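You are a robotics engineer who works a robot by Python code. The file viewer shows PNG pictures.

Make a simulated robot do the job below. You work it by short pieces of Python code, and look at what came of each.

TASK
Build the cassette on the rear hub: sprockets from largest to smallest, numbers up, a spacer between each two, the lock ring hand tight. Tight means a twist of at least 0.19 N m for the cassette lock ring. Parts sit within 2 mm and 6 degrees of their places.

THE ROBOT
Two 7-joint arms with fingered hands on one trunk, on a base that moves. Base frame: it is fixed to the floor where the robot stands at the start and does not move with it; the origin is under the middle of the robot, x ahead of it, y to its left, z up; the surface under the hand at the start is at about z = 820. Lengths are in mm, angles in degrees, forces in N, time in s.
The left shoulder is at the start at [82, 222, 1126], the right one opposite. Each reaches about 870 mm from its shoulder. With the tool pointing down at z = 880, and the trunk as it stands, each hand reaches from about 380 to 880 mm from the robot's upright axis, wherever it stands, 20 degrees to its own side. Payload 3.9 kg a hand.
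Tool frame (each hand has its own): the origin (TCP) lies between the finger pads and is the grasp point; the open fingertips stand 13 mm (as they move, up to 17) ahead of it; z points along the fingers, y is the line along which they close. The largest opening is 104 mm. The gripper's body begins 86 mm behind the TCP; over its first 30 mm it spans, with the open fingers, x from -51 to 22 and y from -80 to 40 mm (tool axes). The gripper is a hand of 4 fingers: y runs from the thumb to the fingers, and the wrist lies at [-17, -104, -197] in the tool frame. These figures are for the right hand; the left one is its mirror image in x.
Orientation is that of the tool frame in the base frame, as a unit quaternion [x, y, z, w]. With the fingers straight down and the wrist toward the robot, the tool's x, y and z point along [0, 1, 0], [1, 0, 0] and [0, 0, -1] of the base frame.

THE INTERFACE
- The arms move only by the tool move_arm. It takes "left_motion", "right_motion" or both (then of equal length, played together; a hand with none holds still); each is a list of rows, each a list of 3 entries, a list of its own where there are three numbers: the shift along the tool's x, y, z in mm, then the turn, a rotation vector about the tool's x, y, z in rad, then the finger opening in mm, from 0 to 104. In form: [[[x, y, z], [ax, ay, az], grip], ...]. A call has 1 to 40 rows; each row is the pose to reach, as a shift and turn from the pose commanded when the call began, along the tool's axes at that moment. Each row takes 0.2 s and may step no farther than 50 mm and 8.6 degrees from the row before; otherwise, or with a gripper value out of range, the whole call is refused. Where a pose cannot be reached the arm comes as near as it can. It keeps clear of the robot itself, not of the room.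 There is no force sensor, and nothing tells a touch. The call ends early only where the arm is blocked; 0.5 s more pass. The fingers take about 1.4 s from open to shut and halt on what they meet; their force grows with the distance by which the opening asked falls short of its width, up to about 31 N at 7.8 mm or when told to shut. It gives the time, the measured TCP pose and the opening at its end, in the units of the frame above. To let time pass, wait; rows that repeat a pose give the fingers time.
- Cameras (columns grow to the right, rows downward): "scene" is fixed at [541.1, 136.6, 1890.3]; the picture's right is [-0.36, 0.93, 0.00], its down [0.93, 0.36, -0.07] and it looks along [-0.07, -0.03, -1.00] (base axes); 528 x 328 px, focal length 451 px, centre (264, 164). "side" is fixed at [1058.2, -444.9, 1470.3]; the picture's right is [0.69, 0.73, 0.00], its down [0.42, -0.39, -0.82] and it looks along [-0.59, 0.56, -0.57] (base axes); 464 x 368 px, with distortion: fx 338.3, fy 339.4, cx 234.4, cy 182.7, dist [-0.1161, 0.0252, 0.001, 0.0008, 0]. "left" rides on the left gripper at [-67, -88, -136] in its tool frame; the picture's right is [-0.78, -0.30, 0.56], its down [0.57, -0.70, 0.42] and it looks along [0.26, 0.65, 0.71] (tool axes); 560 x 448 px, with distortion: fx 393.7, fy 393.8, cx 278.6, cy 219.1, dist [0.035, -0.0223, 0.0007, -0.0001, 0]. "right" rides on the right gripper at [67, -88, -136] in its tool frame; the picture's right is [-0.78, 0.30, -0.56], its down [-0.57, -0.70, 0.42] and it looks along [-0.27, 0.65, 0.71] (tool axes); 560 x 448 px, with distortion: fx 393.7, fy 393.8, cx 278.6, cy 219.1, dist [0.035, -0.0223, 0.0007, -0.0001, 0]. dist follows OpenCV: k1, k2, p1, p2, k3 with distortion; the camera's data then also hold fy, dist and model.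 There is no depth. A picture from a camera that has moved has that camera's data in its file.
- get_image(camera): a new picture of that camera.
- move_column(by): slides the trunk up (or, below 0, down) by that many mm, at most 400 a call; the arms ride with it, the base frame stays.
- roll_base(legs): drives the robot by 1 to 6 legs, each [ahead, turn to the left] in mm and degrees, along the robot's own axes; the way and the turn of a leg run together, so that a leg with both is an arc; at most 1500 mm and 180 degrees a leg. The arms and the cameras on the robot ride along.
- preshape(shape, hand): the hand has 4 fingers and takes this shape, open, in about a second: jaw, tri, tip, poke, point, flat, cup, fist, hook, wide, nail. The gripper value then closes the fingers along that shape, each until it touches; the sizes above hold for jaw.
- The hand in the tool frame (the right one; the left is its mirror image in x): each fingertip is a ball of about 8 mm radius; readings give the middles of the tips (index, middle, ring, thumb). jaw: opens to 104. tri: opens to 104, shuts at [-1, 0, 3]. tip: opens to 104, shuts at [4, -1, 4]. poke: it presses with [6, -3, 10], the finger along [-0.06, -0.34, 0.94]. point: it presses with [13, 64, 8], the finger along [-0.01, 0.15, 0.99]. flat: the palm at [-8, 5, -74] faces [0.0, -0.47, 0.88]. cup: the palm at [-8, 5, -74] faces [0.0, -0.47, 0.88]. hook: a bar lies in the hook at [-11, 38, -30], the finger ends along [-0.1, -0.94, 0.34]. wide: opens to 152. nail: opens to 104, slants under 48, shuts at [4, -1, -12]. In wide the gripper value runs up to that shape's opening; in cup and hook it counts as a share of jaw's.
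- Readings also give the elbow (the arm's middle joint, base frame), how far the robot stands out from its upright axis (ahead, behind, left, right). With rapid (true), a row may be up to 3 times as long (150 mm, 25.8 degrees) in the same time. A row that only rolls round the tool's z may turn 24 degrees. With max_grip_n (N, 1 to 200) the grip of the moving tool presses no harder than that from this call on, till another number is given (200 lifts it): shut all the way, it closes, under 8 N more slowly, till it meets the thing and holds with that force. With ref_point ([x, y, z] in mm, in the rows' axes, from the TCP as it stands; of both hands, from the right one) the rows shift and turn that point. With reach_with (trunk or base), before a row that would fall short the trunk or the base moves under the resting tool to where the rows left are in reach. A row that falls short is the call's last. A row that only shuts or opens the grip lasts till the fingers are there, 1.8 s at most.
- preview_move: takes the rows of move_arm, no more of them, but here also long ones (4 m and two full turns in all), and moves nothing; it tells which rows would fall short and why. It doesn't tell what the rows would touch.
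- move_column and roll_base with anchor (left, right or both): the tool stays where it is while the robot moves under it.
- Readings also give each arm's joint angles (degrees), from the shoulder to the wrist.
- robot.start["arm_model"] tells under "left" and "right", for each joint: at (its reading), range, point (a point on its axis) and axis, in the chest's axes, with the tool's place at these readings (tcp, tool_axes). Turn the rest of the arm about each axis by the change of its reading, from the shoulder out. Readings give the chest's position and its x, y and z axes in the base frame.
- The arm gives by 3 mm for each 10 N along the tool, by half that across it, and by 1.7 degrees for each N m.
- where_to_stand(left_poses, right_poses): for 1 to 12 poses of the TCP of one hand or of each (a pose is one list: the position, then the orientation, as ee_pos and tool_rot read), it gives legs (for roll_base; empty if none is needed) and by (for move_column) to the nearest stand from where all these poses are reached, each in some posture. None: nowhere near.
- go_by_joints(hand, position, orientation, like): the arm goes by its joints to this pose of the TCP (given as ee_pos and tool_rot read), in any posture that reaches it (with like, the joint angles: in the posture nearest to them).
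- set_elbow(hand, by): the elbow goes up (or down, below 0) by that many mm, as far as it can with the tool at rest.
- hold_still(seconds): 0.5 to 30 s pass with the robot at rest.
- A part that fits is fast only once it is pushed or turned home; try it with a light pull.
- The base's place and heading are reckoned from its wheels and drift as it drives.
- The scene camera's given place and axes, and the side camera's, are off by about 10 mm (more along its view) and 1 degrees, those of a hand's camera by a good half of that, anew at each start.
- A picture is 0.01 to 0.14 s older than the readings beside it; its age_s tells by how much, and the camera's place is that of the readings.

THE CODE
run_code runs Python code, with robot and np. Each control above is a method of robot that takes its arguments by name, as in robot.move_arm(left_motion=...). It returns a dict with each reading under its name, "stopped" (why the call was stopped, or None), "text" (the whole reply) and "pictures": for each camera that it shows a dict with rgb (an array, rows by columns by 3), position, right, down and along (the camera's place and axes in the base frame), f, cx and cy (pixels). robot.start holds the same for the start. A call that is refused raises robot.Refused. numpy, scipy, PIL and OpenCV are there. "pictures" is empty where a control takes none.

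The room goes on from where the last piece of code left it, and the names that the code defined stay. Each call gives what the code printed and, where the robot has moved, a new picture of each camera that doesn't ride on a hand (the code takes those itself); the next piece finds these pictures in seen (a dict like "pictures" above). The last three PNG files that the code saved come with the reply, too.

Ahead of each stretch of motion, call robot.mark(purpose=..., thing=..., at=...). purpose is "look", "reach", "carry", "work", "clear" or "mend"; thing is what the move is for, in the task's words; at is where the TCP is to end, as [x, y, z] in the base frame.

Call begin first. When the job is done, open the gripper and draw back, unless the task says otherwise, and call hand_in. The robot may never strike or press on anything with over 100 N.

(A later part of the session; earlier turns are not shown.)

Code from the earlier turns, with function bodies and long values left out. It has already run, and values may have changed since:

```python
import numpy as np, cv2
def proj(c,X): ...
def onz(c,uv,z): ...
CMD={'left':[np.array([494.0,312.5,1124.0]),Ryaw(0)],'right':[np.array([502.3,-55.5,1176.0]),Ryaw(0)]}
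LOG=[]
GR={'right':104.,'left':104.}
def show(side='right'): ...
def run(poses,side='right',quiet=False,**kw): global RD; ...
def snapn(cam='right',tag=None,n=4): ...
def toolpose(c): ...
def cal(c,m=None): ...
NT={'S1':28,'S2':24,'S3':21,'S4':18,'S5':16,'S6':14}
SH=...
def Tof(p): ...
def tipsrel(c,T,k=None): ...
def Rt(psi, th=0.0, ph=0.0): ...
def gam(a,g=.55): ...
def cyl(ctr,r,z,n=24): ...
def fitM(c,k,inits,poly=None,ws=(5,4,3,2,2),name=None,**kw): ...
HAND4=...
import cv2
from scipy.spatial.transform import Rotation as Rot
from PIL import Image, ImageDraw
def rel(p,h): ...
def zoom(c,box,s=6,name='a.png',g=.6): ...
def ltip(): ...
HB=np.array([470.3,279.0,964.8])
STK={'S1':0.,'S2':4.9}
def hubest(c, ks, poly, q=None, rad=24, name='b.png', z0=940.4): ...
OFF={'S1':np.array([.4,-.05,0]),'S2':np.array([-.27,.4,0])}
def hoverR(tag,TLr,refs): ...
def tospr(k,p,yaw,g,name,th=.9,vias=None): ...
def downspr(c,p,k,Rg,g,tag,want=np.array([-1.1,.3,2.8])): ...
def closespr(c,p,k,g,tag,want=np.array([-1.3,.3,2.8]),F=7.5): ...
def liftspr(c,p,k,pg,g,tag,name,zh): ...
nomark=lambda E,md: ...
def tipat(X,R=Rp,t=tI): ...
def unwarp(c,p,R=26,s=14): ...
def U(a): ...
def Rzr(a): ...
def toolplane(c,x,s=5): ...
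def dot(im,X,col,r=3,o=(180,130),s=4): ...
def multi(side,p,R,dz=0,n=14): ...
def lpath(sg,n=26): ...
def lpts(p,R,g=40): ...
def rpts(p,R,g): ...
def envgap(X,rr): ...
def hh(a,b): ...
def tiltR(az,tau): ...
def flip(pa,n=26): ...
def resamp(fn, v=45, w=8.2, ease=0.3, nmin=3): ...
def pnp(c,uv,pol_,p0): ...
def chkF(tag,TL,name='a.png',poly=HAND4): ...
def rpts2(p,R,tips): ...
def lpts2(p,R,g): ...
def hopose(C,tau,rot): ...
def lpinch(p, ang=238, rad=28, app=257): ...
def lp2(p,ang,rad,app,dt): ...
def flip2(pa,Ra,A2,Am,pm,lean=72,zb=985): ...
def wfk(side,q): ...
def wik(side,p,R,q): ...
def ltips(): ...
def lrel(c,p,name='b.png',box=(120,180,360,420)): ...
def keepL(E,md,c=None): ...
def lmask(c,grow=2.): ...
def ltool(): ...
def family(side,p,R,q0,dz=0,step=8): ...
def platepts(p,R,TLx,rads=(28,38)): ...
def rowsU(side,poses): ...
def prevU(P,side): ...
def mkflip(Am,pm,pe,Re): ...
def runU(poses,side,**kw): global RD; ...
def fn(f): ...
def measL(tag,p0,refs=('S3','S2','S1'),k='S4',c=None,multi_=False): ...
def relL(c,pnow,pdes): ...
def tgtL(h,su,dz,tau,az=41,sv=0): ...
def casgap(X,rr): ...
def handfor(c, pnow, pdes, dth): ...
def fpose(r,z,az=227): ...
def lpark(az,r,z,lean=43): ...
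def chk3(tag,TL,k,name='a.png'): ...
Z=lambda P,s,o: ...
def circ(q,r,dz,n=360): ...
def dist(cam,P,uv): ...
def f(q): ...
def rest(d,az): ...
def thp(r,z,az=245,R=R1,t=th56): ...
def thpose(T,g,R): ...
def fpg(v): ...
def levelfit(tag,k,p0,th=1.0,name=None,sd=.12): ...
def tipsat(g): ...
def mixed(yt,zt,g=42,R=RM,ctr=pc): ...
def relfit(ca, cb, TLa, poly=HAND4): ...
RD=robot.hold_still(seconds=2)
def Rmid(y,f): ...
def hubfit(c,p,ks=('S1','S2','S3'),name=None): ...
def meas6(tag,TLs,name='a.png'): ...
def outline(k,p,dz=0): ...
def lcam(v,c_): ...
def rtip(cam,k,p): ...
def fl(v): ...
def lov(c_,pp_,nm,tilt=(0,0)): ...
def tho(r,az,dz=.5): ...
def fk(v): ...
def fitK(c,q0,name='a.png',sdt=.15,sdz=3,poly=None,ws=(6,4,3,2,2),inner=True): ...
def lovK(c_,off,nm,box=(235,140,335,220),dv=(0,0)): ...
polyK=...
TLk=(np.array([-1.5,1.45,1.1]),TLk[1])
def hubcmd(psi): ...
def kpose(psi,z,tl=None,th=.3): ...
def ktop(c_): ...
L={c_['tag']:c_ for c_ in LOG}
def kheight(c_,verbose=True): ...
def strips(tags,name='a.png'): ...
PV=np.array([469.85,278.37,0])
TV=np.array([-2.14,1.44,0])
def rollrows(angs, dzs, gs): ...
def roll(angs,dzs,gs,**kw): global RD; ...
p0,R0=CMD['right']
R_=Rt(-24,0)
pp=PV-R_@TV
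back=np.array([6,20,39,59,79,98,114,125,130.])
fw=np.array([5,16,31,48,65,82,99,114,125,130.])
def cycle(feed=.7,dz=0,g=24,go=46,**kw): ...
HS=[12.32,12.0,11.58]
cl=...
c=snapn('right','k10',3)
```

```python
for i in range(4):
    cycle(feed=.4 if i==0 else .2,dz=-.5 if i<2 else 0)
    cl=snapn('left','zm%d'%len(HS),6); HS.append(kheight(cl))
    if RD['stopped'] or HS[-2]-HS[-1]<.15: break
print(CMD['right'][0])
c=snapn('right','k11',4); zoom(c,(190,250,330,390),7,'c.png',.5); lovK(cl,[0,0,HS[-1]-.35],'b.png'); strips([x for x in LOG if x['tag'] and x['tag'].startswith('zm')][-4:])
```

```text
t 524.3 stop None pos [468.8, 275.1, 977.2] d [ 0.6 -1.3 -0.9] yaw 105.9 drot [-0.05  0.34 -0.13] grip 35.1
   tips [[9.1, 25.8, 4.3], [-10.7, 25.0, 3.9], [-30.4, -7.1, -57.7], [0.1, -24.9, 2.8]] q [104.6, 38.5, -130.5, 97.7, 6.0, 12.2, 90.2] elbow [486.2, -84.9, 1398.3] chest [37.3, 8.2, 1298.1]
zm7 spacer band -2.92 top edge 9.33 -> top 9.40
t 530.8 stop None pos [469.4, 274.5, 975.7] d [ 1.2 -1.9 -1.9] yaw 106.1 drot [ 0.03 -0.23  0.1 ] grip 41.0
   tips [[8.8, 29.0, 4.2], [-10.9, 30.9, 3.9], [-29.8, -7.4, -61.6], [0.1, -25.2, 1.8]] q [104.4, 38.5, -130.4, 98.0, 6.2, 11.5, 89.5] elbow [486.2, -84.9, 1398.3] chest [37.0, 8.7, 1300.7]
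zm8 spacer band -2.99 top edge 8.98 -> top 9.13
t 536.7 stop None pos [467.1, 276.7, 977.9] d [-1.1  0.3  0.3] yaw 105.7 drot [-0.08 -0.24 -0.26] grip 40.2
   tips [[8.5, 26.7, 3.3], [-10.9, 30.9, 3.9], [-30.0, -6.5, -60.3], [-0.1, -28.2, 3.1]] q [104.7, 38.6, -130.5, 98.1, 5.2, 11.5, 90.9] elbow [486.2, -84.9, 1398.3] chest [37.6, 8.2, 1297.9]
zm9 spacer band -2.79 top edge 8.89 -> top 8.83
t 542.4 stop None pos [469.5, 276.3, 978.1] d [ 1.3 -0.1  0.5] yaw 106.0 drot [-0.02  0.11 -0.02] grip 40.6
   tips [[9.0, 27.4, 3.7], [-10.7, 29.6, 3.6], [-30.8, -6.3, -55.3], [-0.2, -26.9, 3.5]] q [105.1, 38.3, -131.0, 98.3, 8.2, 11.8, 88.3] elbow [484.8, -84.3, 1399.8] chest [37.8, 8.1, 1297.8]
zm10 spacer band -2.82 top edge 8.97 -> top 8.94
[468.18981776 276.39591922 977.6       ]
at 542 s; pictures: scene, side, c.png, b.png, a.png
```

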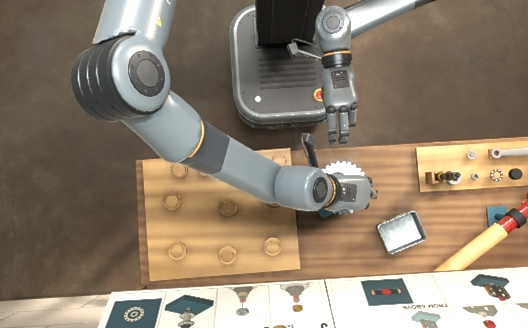

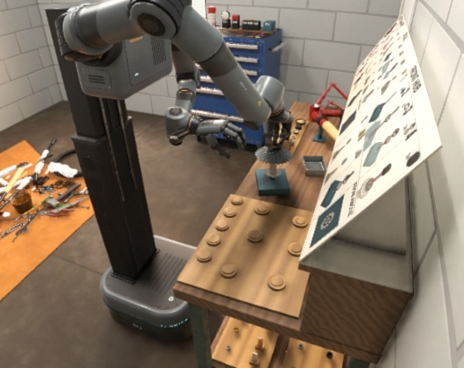

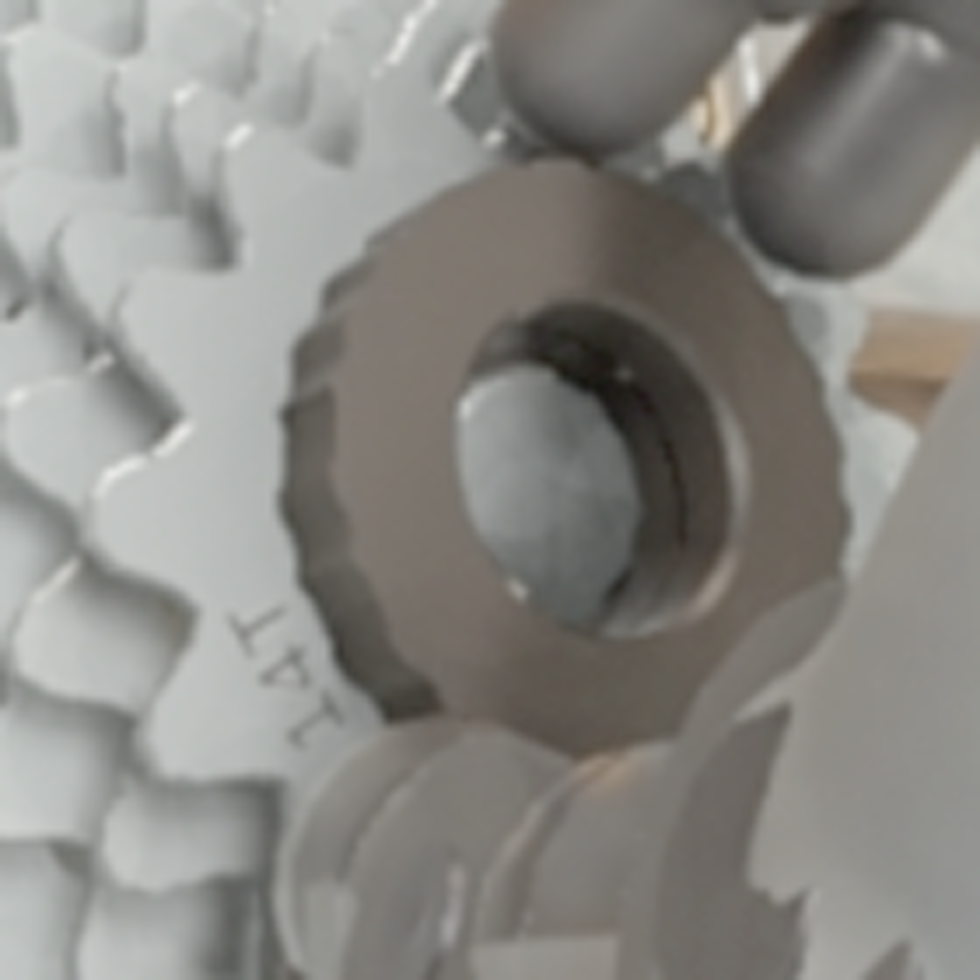

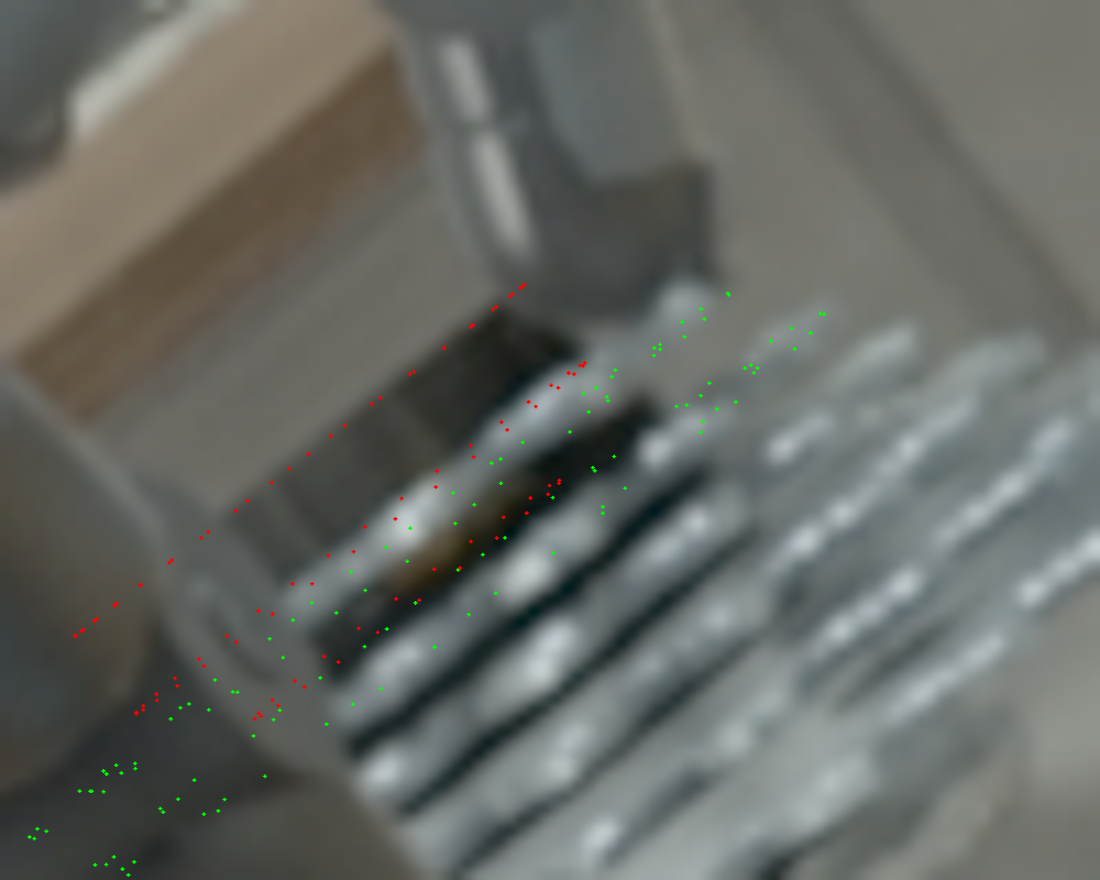

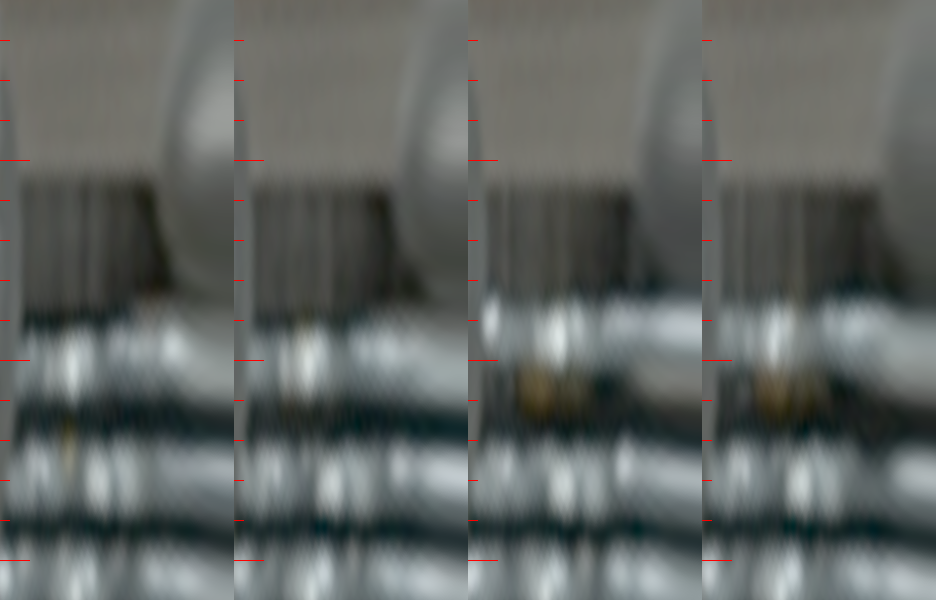

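```python
cm=cal(c); w=onz(cm,np.array([[230.7,346.4]]),HB[2]+2)[0]; tp,tR=toolpose(c)
STK.pop('S6',None); h,o=hubest(c,['S1','S2','S3'],polyK,None,name=None)
a=np.degrees(np.arctan2(*(w[:2]-h[:2])[::-1])); print('label az',a,np.hypot(*(w[:2]-h[:2])))
c0=L['s7l']; w0=onz(cal(c0),np.array([[120+432/5,230+287/5]]),965.9)[0]; print('label az seated',np.degrees(np.arctan2(w0[1]-279.03,w0[0]-470.94)),'key -131.7')
Image.fromarray(cv2.resize(gam(c['rgb'][200:420,120:340],.7),None,fx=4,fy=4,interpolation=cv2.INTER_CUBIC)).save('b.png')
p=fitM(c,'S6',[[h[0]+dx,h[1]+dy,h[2]+2.5,0,0,a+180+dk] for dx,dy in ((0,0),(1.5,0),(-1.5,0),(0,1.5),(0,-1.5)) for dk in (-4,0,4)],poly=polyK,name='a.png',prior=(np.r_[h[:2],h[2]+2.4,0,0,a+180],np.array([9,9,.4,1,1,9]))); rel(p,np.r_[h,0,0,-130.6])
```

```text
score 55 S1 [ 469.46  280.78  940.85   -0.01   -0.02 -130.43] 25 med 0.09 [0.05 0.14 0.19 0.11 0.14 0.09]
score 49 S2 [ 470.22  280.74  945.66    0.01   -0.05 -130.63] 18 med 0.22 [0.08 0.16 0.22 0.13 0.14 0.12]
score 43 S3 [ 469.91  281.14  950.47   -0.04   -0.03 -130.16] 15 med 0.22 [0.09 0.2  0.27 0.14 0.15 0.15]
hub [[469.86, 280.73, 965.05], [469.95, 281.14, 964.96], [470.11, 280.94, 964.77]]
label az -104.23532621811809 22.824195696596178
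label az seated 48.483570984225054 key -131.7
score 15 S6 [469.82 278.73 967.46   0.64   0.29  72.38] 7 med 0.16 [0.12 0.36 0.38 0.7  0.82 0.31]
rel [-0.16 -2.21  2.54] tilt 0.7 az 295 along u 1.94 v 1.06 dkey 202.98
at 542 s; pictures: b.png, a.png
```

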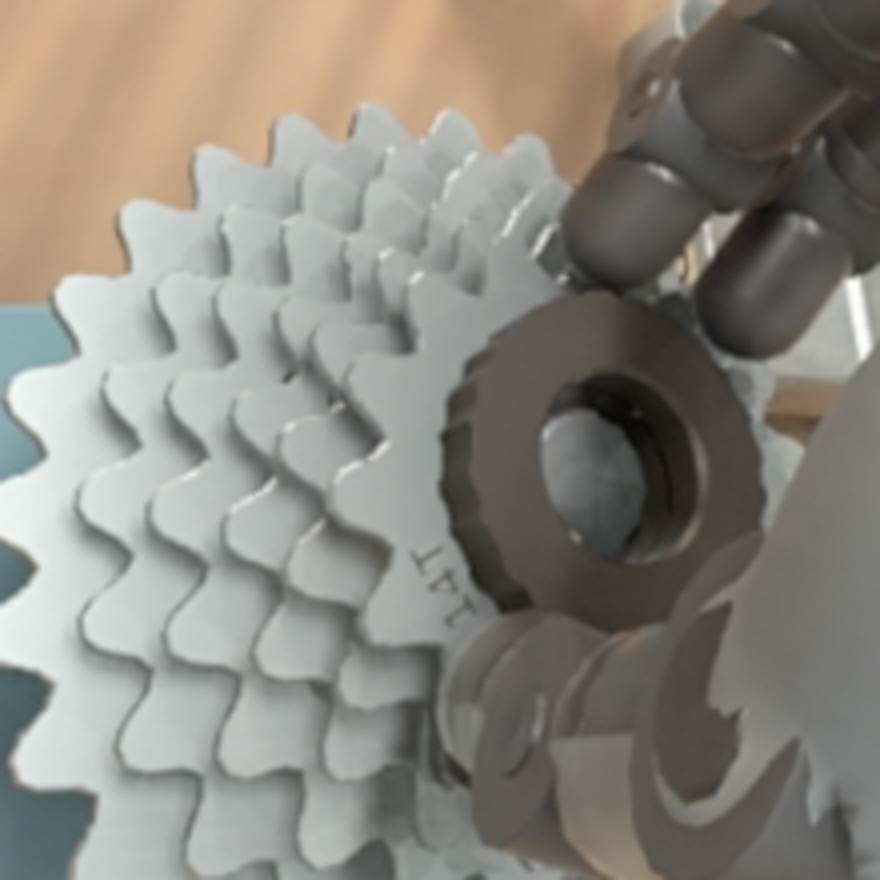

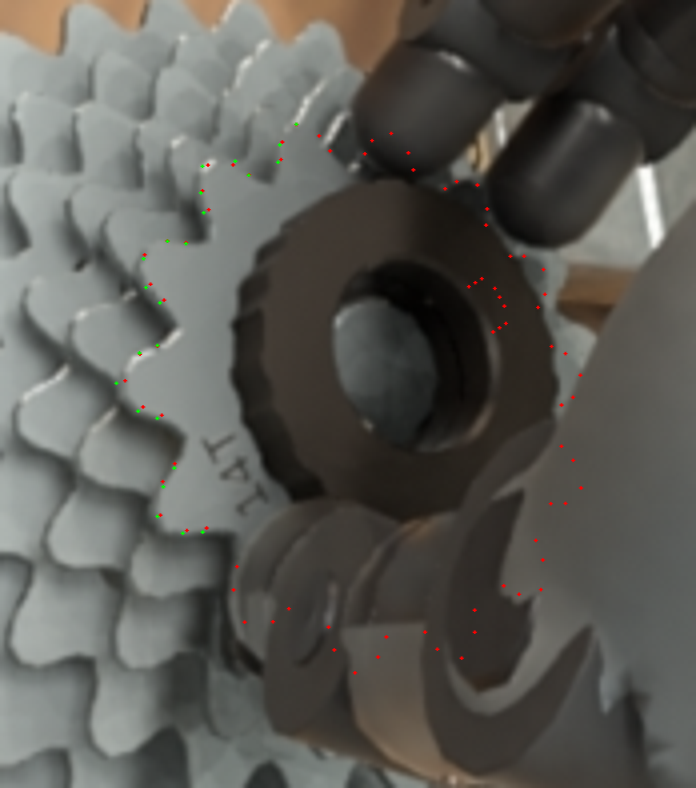

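```python
import inspect
print(fw,back)
print([c['tag'] for c in LOG[-20:]])
c=snapn('right','m0',6); L['m0']=c
cl=snapn('left','m0l',6); L['m0l']=cl
Image.fromarray(cv2.resize(gam(c['rgb'],.6),None,fx=2,fy=2,interpolation=cv2.INTER_CUBIC)).save('a.png')
zoom(cl,(215,110,365,240),7,'b.png',.55)
```

```text
[  5.  16.  31.  48.  65.  82.  99. 114. 125. 130.] [  6.  20.  39.  59.  79.  98. 114. 125. 130.]
['k5', 'zl48', 'k6', 'zl49', 'k7', 'zl50', 'k8', 'zl51', 'k9', 'zl52', 'zm3', 'zm4', 'zm5', 'zm6', 'k10', 'zm7', 'zm8', 'zm9', 'zm10', 'k11']
at 542 s; pictures: a.png, b.png
```

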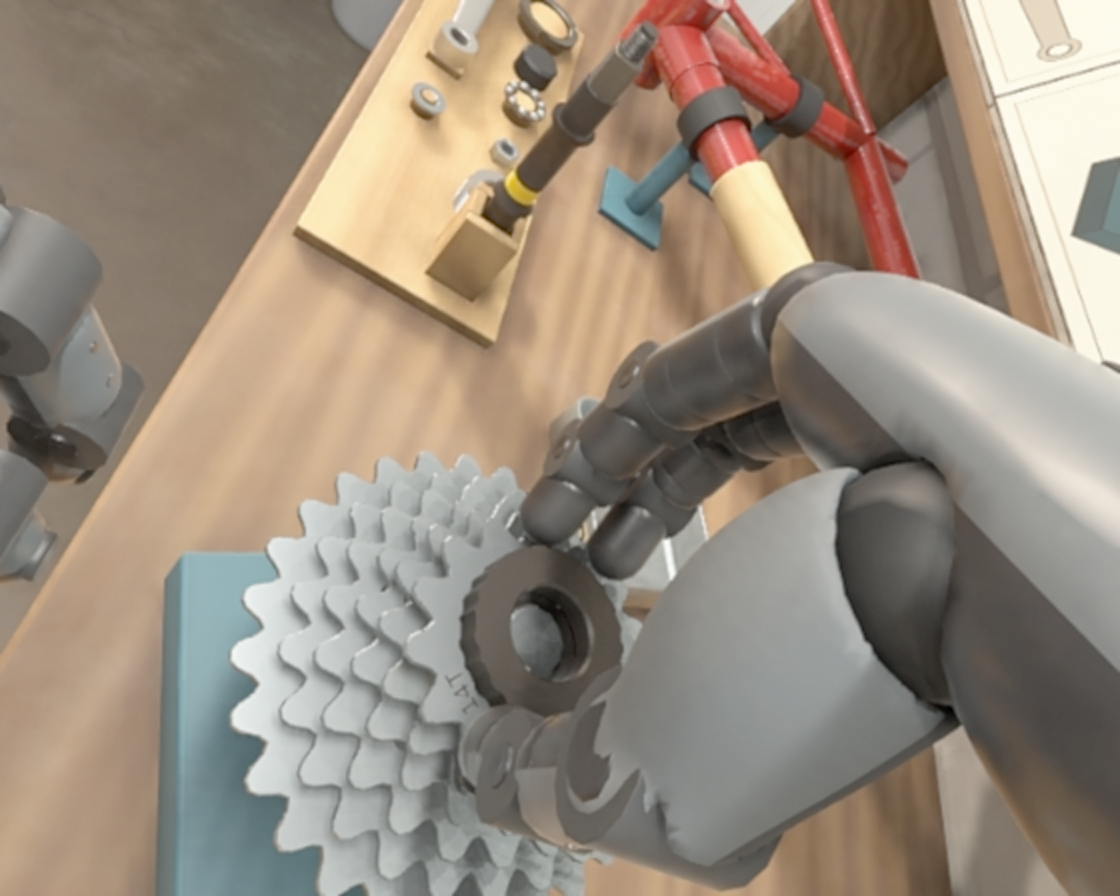

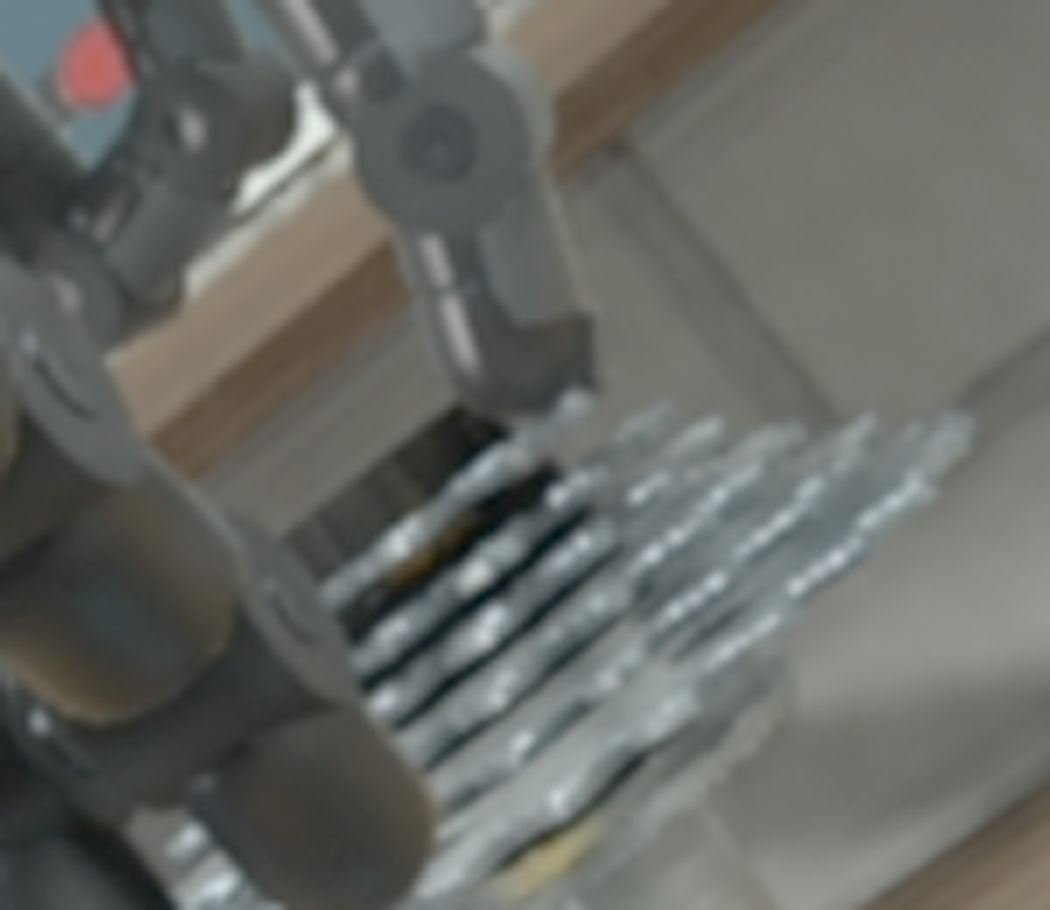

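```python
robot.mark(purpose='mend',thing='14T sprocket',at=[470,279,972])
angs=np.r_[0,-back]; dzs=[3.0]*len(angs); gs=[46,52,60]+[64]*(len(angs)-3)
roll(angs,dzs,gs)
c=snapn('right','m1',6); L['m1']=c
cl=snapn('left','m1l',6); L['m1l']=cl
zoom(c,(130,190,370,430),5,'a.png',.6)
lov(cl,[0,0,1.9],'b.png'); kheight(cl)
print(CMD['right'][0])
```

```text
t 544.9 stop None pos [470.0, 281.6, 980.5] d [ 0.6  0.7 -0.1] yaw -23.8 drot [0.1  0.06 0.17] grip 62.9
   tips [[9.6, 40.0, 3.9], [-10.5, 39.6, 3.5], [-29.5, -7.5, -54.5], [0.2, -40.6, 3.2]] q [108.4, 14.1, -113.5, 98.8, 84.0, -79.1, 154.7] elbow [430.5, 32.7, 1388.7] chest [37.3, 8.8, 1299.8]
m1l spacer band -2.81 top edge 8.96 -> top 8.91
[469.40491096 280.91068805 980.6       ]
at 545 s; pictures: scene, side, a.png, b.png
```

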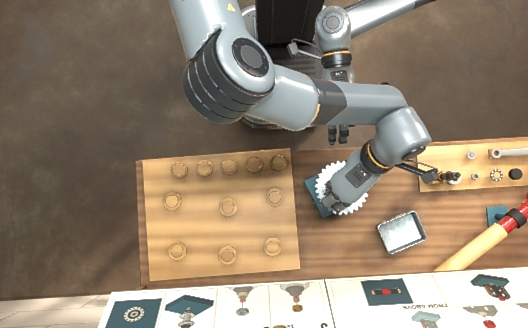

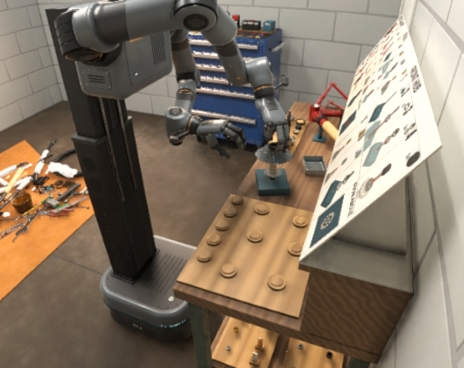

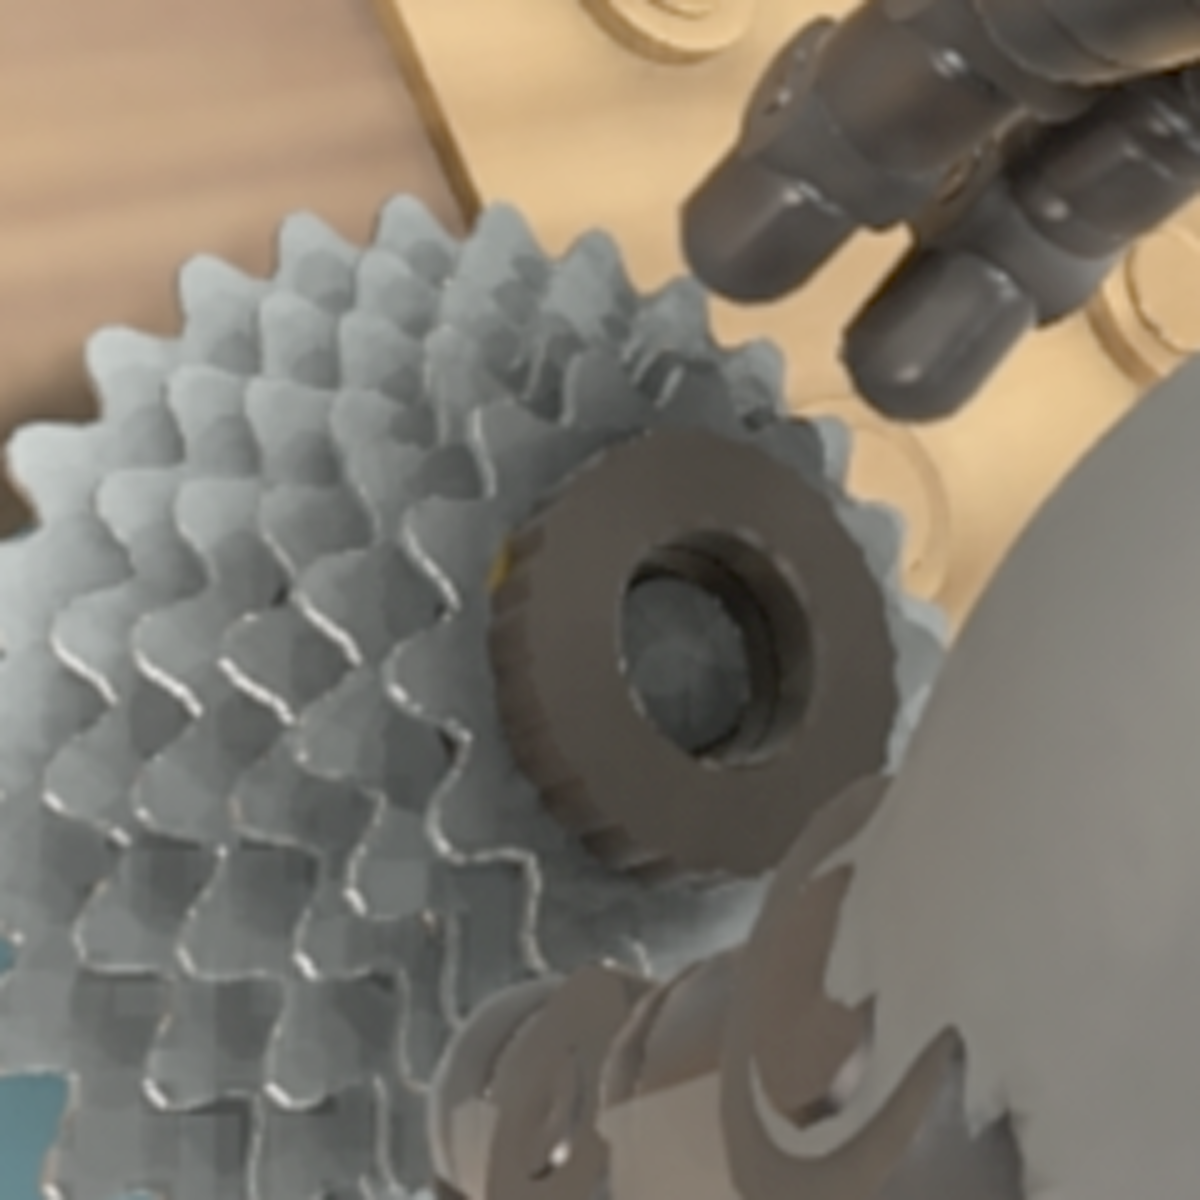

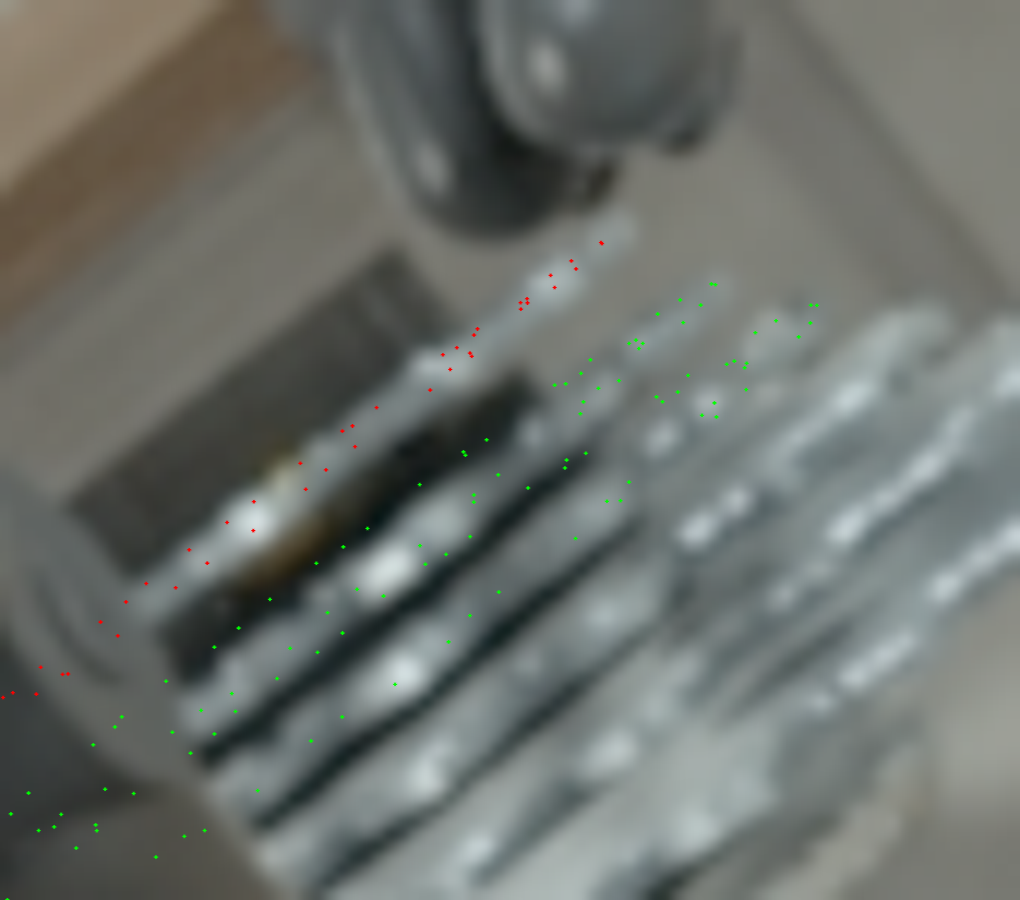

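```python
print(SH['S6'],NT['S6'],STK,OFF)
def ringpoly(c,k):
    cam=cal(c); return cv2.convexHull(proj(cam,np.vstack([cyl(k,20.3,k[2]+.3,36),cyl(k,20.3,k[2]-7.3,36)]))[:,:2].astype(np.float32)).reshape(-1,2)
def m14(c,key,name='a.png',zrel=1.9,poly=None,tilt=.5):
    k=fitK(c,[*HB[:2],HB[2]+8.9,0,0],name=None)
    pl=ringpoly(c,k); keep=lambda E,md: np.array([cv2.pointPolygonTest(pl,(float(u),float(v)),False)<0 for u,v in E['m']])&~E['face']
    STK.pop('S6',None)
    h,o=hubest(c,['S1','S2','S3'],HAND4,np.r_[HB[:2],HB[2]+1.9,0,0,key],rad=32,name=None)
    st=[[h[0]+dx,h[1]+dy,h[2]+zrel,0,0,key+dk] for dx,dy in ((0,0),(-1.5,0),(1.5,0),(0,1.5),(0,-1.5)) for dk in (-4,0,4)]
    p=fitM(c,'S6',st,poly=HAND4 if poly is None else poly,prior=(np.array([*h[:2],h[2]+zrel,0,0,key]),np.array([9,9,.3,tilt,tilt,20])),keep=keep,name=name)
    print('ring rel',(k[:3]-h).round(2)); rel(p,np.r_[h,0,0,-130.6]); return p,h,k
p,h,k=m14(L['m1'],74)
p0_,h0_,k0_=m14(L['m0'],74,name='b.png')
```

```text
[30.34        5.46476929 -0.         -0.         -0.07384939] 14 {'S1': 0.0, 'S2': 4.9, 'S3': 9.9, 'S4': 14.9, 'S5': 19.8} {'S1': array([ 0.4 , -0.05,  0.  ]), 'S2': array([-0.27,  0.4 ,  0.  ]), 'S3': array([ 0.2, -0.2,  0. ]), 'S4': array([0.2, 0.3, 0. ]), 'S5': array([0.2, 0.1, 0. ]), 'S6': array([ 0.45,  0.  , -0.5 ])}
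lock [470.46 278.28 973.09   0.12   0.04] 61 med 0.45 [0.11 0.19 0.3  0.14 0.14]
score 73 S1 [ 469.55  278.88  940.32    0.18    0.03 -130.47] 31 med 0.12 [0.1  0.1  0.2  0.1  0.13 0.06]
score 57 S2 [ 470.06  278.55  945.53   -0.04   -0.06 -130.83] 20 med 0.13 [0.12 0.13 0.22 0.14 0.13 0.12]
score 49 S3 [ 469.64  279.2   950.73    0.05    0.03 -130.36] 15 med 0.08 [0.15 0.16 0.26 0.14 0.14 0.15]
hub [[469.95, 278.83, 964.52], [469.79, 278.95, 964.83], [469.84, 279.0, 965.03]]
score 24 S6 [470.35 277.2  966.79   0.09   0.11  72.42] 21 med 0.36 [0.15 0.25 0.29 0.26 0.41 0.15]
ring rel [ 0.59 -0.65  8.3 ]
rel [ 0.49 -1.73  1.99] tilt 0.1 az 322 along u 1.45 v 1.06 dkey 203.02
lock [469.93 280.95 974.12   0.02   0.06] 65 med 0.29 [0.07 0.18 0.27 0.14 0.14]
score 65 S1 [ 469.45  280.79  940.88    0.02   -0.05 -130.42] 34 med 0.11 [0.05 0.12 0.17 0.1  0.11 0.06]
score 52 S2 [ 470.21  280.72  945.78    0.06   -0.13 -130.62] 19 med 0.14 [0.07 0.17 0.23 0.12 0.14 0.12]
score 44 S3 [ 469.84  281.27  950.35   -0.04   -0.02 -130.  ] 17 med 0.23 [0.09 0.23 0.28 0.13 0.15 0.16]
hub [[469.85, 280.74, 965.08], [469.94, 281.12, 965.08], [470.04, 281.07, 964.65]]
score 23 S6 [469.98 279.3  966.72   0.59  -0.23  72.21] 15 med 0.33 [0.11 0.27 0.28 0.35 0.37 0.14]
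ring rel [-0.02 -0.03  9.18]
rel [ 0.03 -1.68  1.79] tilt 0.6 az 249 along u 1.55 v -0.63 dkey 202.81
at 545 s; pictures: a.png, b.png
```

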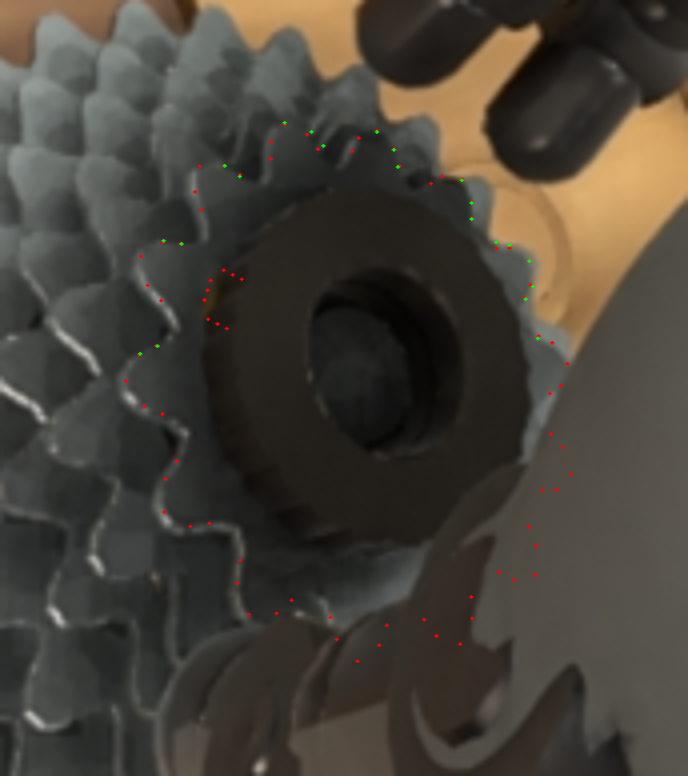

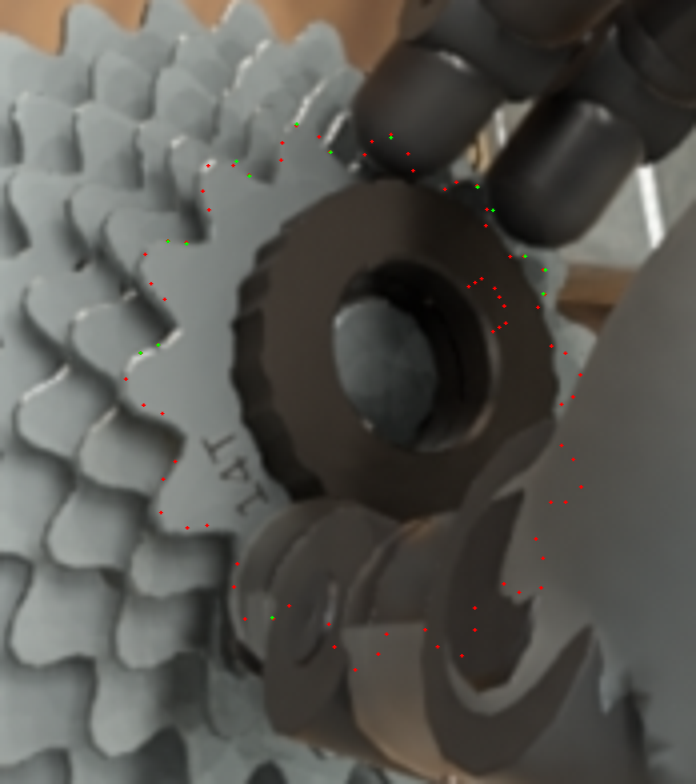

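```python
TL6=np.array([-3.3,.5,0])
R=Rt(-24,0); pg=hubcmd(-24)+[.3,-1.7,0]-R@TL6; pg[2]=971.0; print(pg,CMD['right'][0])
p1=pg.copy(); p1[2]=976; p2=pg.copy(); p2[2]=972
run([(p1,R,64),(p2,R,64),(pg,R,62),(pg,R,44)],max_grip_n=7)
c=snapn('right','m2',6); L['m2']=c
cl=snapn('left','m2l',6); L['m2l']=cl
p,h,k=m14(c,72.3)
tipsrel(c,Tof(p))
lov(cl,[.3,-1.7,1.9],'b.png'); kheight(cl)
```

```text
[471.24236876 280.71644232 971.        ] [469.40491096 280.91068805 980.6       ]
t 546.5 stop None pos [472.3, 281.2, 970.9] d [ 1.1  0.5 -0.1] yaw -23.7 drot [0.03 0.16 0.33] grip 52.7
   tips [[10.3, 33.5, 4.1], [-11.7, 34.6, 3.4], [-29.4, -7.2, -56.1], [0.5, -35.8, 3.3]] q [107.5, 13.5, -114.2, 97.9, 83.2, -78.5, 154.8] elbow [433.3, 34.9, 1380.3] chest [37.0, 9.0, 1299.9]
lock [470.09 281.97 978.92  -0.04  -0.04] 30 med 0.35 [0.23 0.38 0.61 0.15 0.15]
score 61 S1 [ 470.85  279.92  941.4     0.16   -0.03 -130.58] 32 med 0.14 [0.1  0.1  0.2  0.11 0.13 0.06]
score 41 S2 [ 472.06  279.47  946.55   -0.08   -0.11 -129.95] 18 med 0.11 [0.13 0.15 0.22 0.14 0.13 0.13]
score 40 S3 [ 471.06  280.01  951.2     0.05   -0.03 -130.55] 15 med 0.10 [0.16 0.17 0.27 0.14 0.14 0.17]
hub [[471.25, 279.87, 965.6], [471.79, 279.87, 965.85], [471.26, 279.81, 965.5]]
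score 22 S6 [471.45 278.25 967.54   0.27   0.1   72.13] 14 med 0.17 [0.16 0.26 0.28 0.27 0.42 0.15]
ring rel [-1.35  2.12 13.28]
rel [ 0.01 -1.61  1.89] tilt 0.3 az 290 along u 1.52 v 0.53 dkey 202.73
   tip r 36.4 ang -73.2 h -0.3 
   tip r 35.6 ang -108.8 h 0.4 
   tip r 26.6 ang 158.5 h 59.9 
   tip r 35.9 ang 77.5 h 0.4 
   in tool [-3.69 -0.11  3.77] axis [-0.11  0.09] tool [473.03 281.57 971.32]
m2l spacer band -2.48 top edge 8.97 -> top 8.59
at 546 s; pictures: scene, side, a.png, b.png
```

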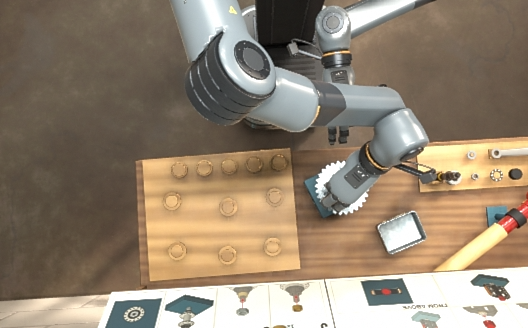

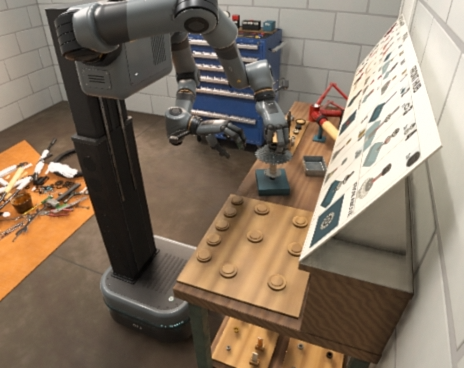

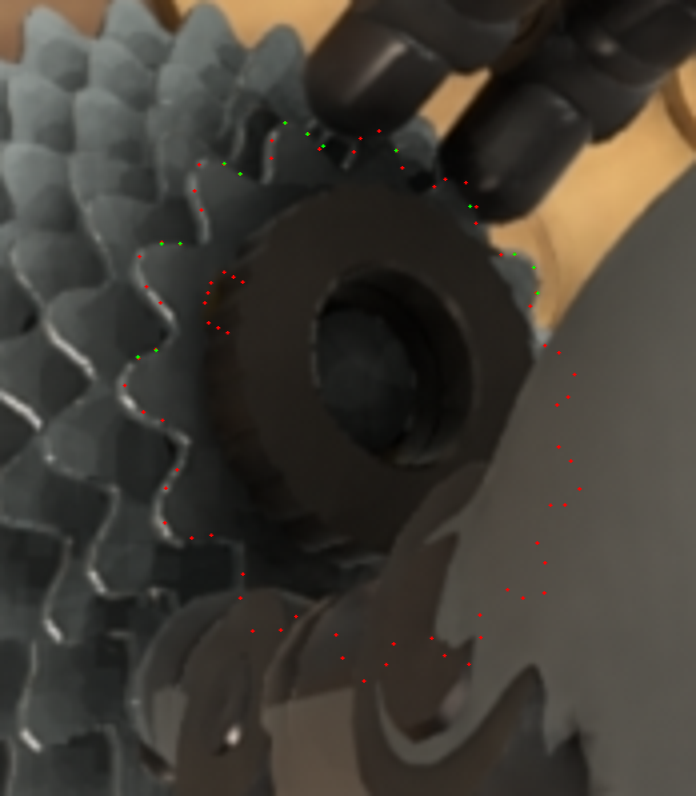

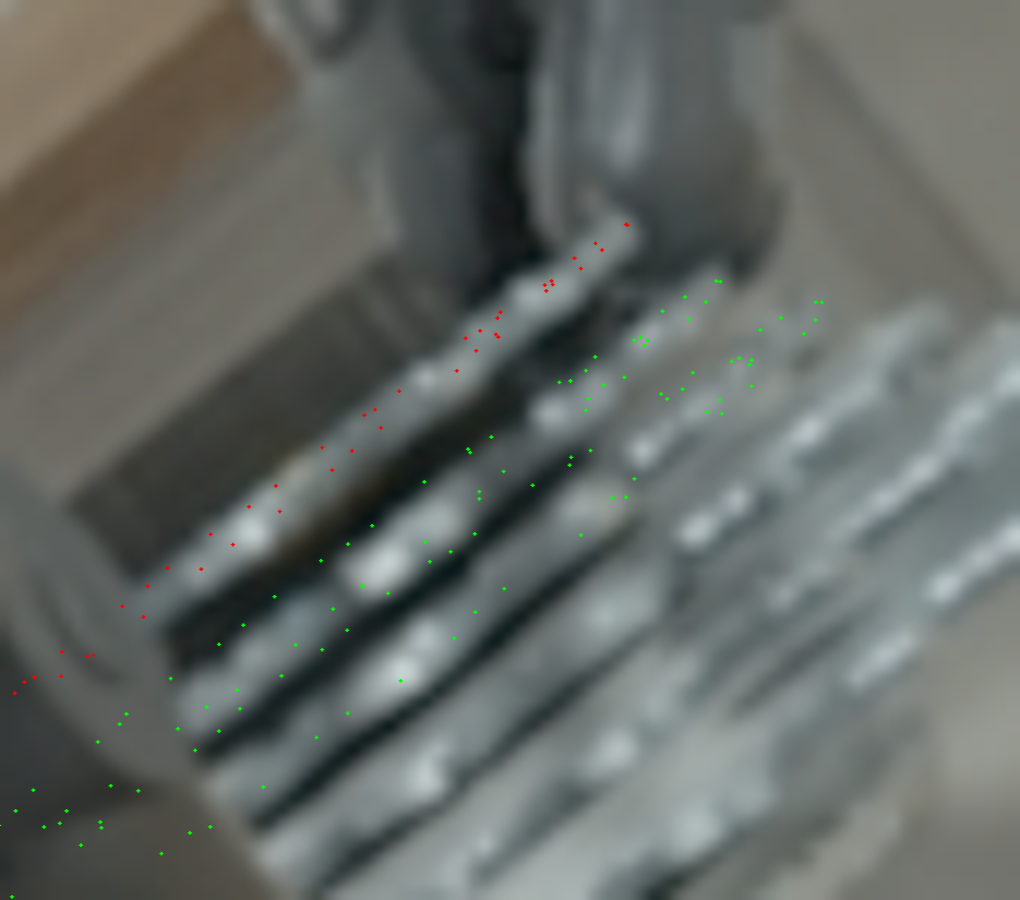

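```python
def rollto(psi1,p1,angs,gs,tv,w=None,**kw):
    # roll about tool point tv; the shift that is left to reach p1 rides on the slow rows (weights w)
    global RD
    p0,R0=CMD['right']; R1=R0@Rot.from_rotvec([0,0,-np.radians(angs[-1])]).as_matrix()
    sh=R0.T@((p1+R1@tv)-(p0+R0@tv)); w=np.ones(len(angs)) if w is None else w
    rows=[[[float(x) for x in sh*wi],[0.,0.,-float(np.radians(a))],float(g)] for a,wi,g in zip(angs,w,gs)]
    print('shift',sh.round(2))
    RD=robot.move_arm(right_motion=rows,ref_point=[float(x) for x in tv],**kw)
    CMD['right']=[np.array(p1,float),R1]; GR['right']=gs[-1]
    if RD['stopped'] or 'short' in RD['text']: print('!!',RD['text'])
    show('right')
print(TLk,TV)
TL6=np.array([-3.5,.2,0]); TV6=TL6+TV-np.r_[TLk[0][:2],0]
p1,R1=kpose(106,971.0,TL6,0)
angs=np.array([4,12,24,39,55,71,87,102,115,125,130.]); w=np.r_[.5,np.ones(10)]
rollto(106,p1,angs,[44]*11,TV6,w)
c=snapn('right','m3',6); L['m3']=c
cl=snapn('left','m3l',6); L['m3l']=cl
p,h,k=m14(c,-158)
tipsrel(c,Tof(p))
lov(cl,[0,0,1.9],'b.png'); kheight(cl)
```

```text
(array([-1.5 ,  1.45,  1.1 ]), array([[-0.57357644,  0.81915204,  0.        ],
       [ 0.81914082,  0.57356857,  0.00523596],
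       [ 0.00428905,  0.00300323, -0.99998629]])) [-2.14  1.44  0.  ]
shift [ 1.42 -0.76  0.  ]
t 549.2 stop None pos [464.3, 278.1, 975.1] d [-1.4  1.   4.1] yaw 106.2 drot [-0.13  0.1   0.21] grip 43.6
   tips [[9.0, 30.3, 4.4], [-10.7, 32.2, 4.3], [-29.8, -6.9, -60.0], [-0.1, -29.5, 3.6]] q [104.0, 38.2, -130.0, 97.5, 4.2, 11.9, 91.5] elbow [486.8, -86.3, 1391.7] chest [35.8, 7.8, 1298.1]
lock [469.45 278.41 973.38  -0.01   0.06] 56 med 0.41 [0.08 0.23 0.33 0.14 0.14]
score 59 S1 [ 468.95  278.36  939.87   -0.07   -0.03 -130.37] 27 med 0.10 [0.05 0.14 0.2  0.11 0.13 0.08]
score 46 S2 [ 469.67  278.65  944.24    0.09   -0.03 -130.27] 16 med 0.19 [0.08 0.18 0.24 0.13 0.15 0.13]
score 42 S3 [ 469.3   278.84  949.29    0.02   -0.03 -129.8 ] 15 med 0.18 [0.08 0.21 0.28 0.14 0.15 0.15]
hub [[469.35, 278.31, 964.07], [469.4, 279.05, 963.54], [469.5, 278.64, 963.59]]
score 13 S6 [ 467.89  279.61  965.57   -0.76    0.44 -153.1 ] 15 med 0.39 [0.12 0.29 0.27 0.36 0.41 0.17]
ring rel [ 0.04 -0.25  9.64]
rel [-1.53  0.95  1.84] tilt 0.9 az 60 along u 0.06 v -1.80 dkey -22.50
   tip r 31.9 ang -78.3 h 4.0 
   tip r 32.3 ang -114.1 h 4.3 
   tip r 27.3 ang 151.9 h 68.4 
   tip r 30.4 ang 73.7 h 4.3 
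   in tool [-3.08  0.72  8.2 ] axis [-0.56  0.53] tool [465.14 278.07 973.78]
m3l spacer band -3.91 top edge 8.41 -> top 9.47
at 549 s; pictures: scene, side, a.png, b.png
```

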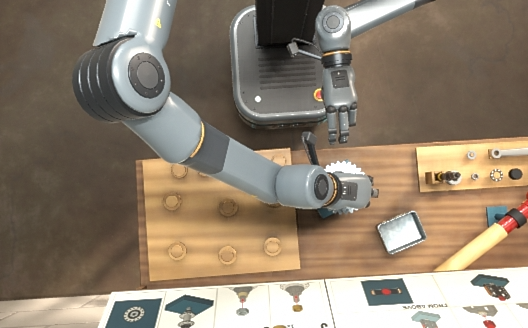

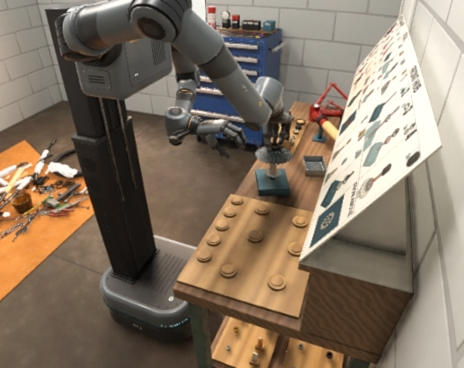

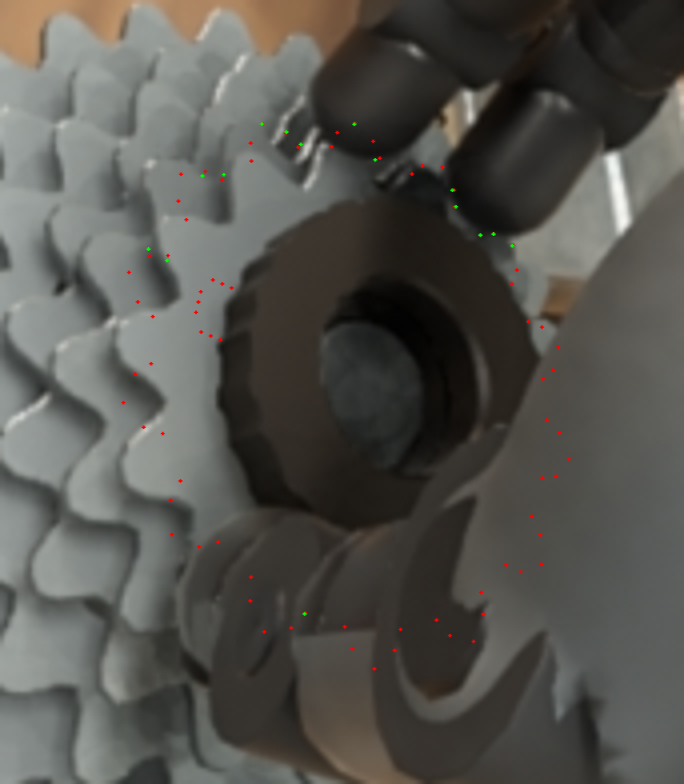

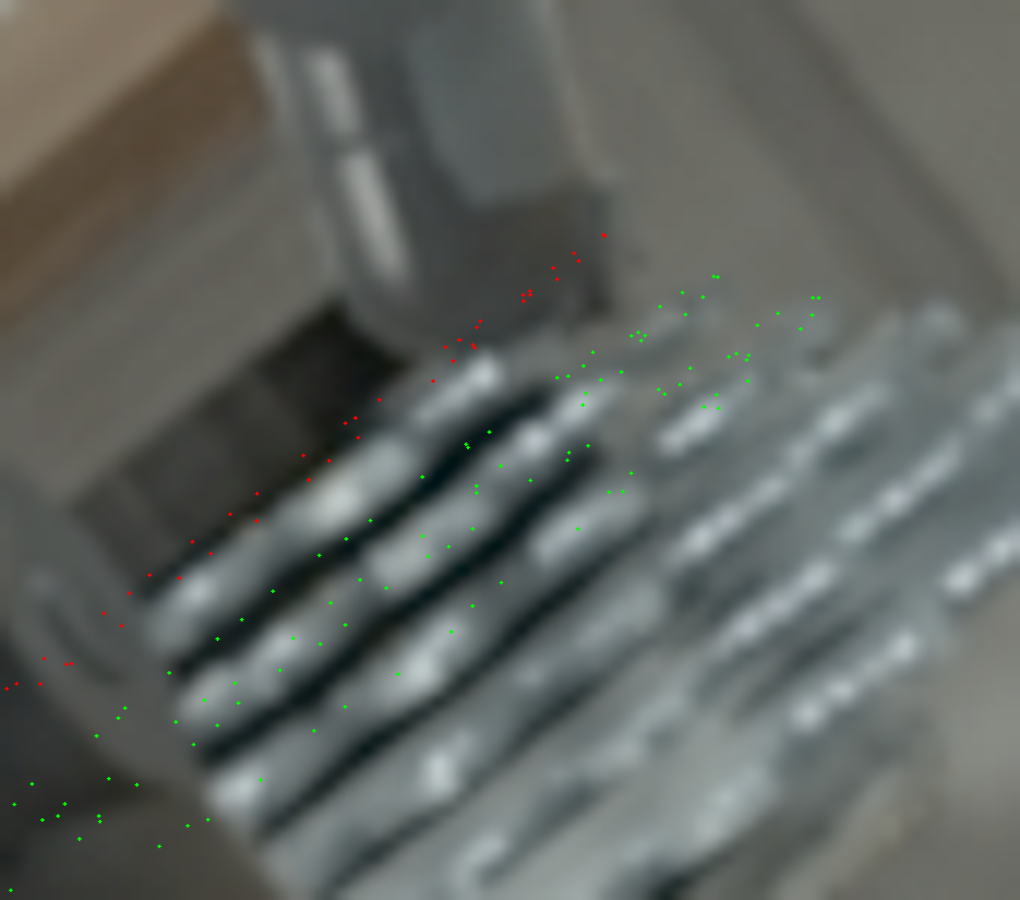

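```python
zoom(L['m3'],(170,220,350,420),6,'a.png',.6)
zoom(L['m3l'],(225,120,355,235),8,'b.png',.55)
strips(['m1l','m2l','m3l'],'c.png')
```

```text
at 549 s; pictures: a.png, b.png, c.png
```

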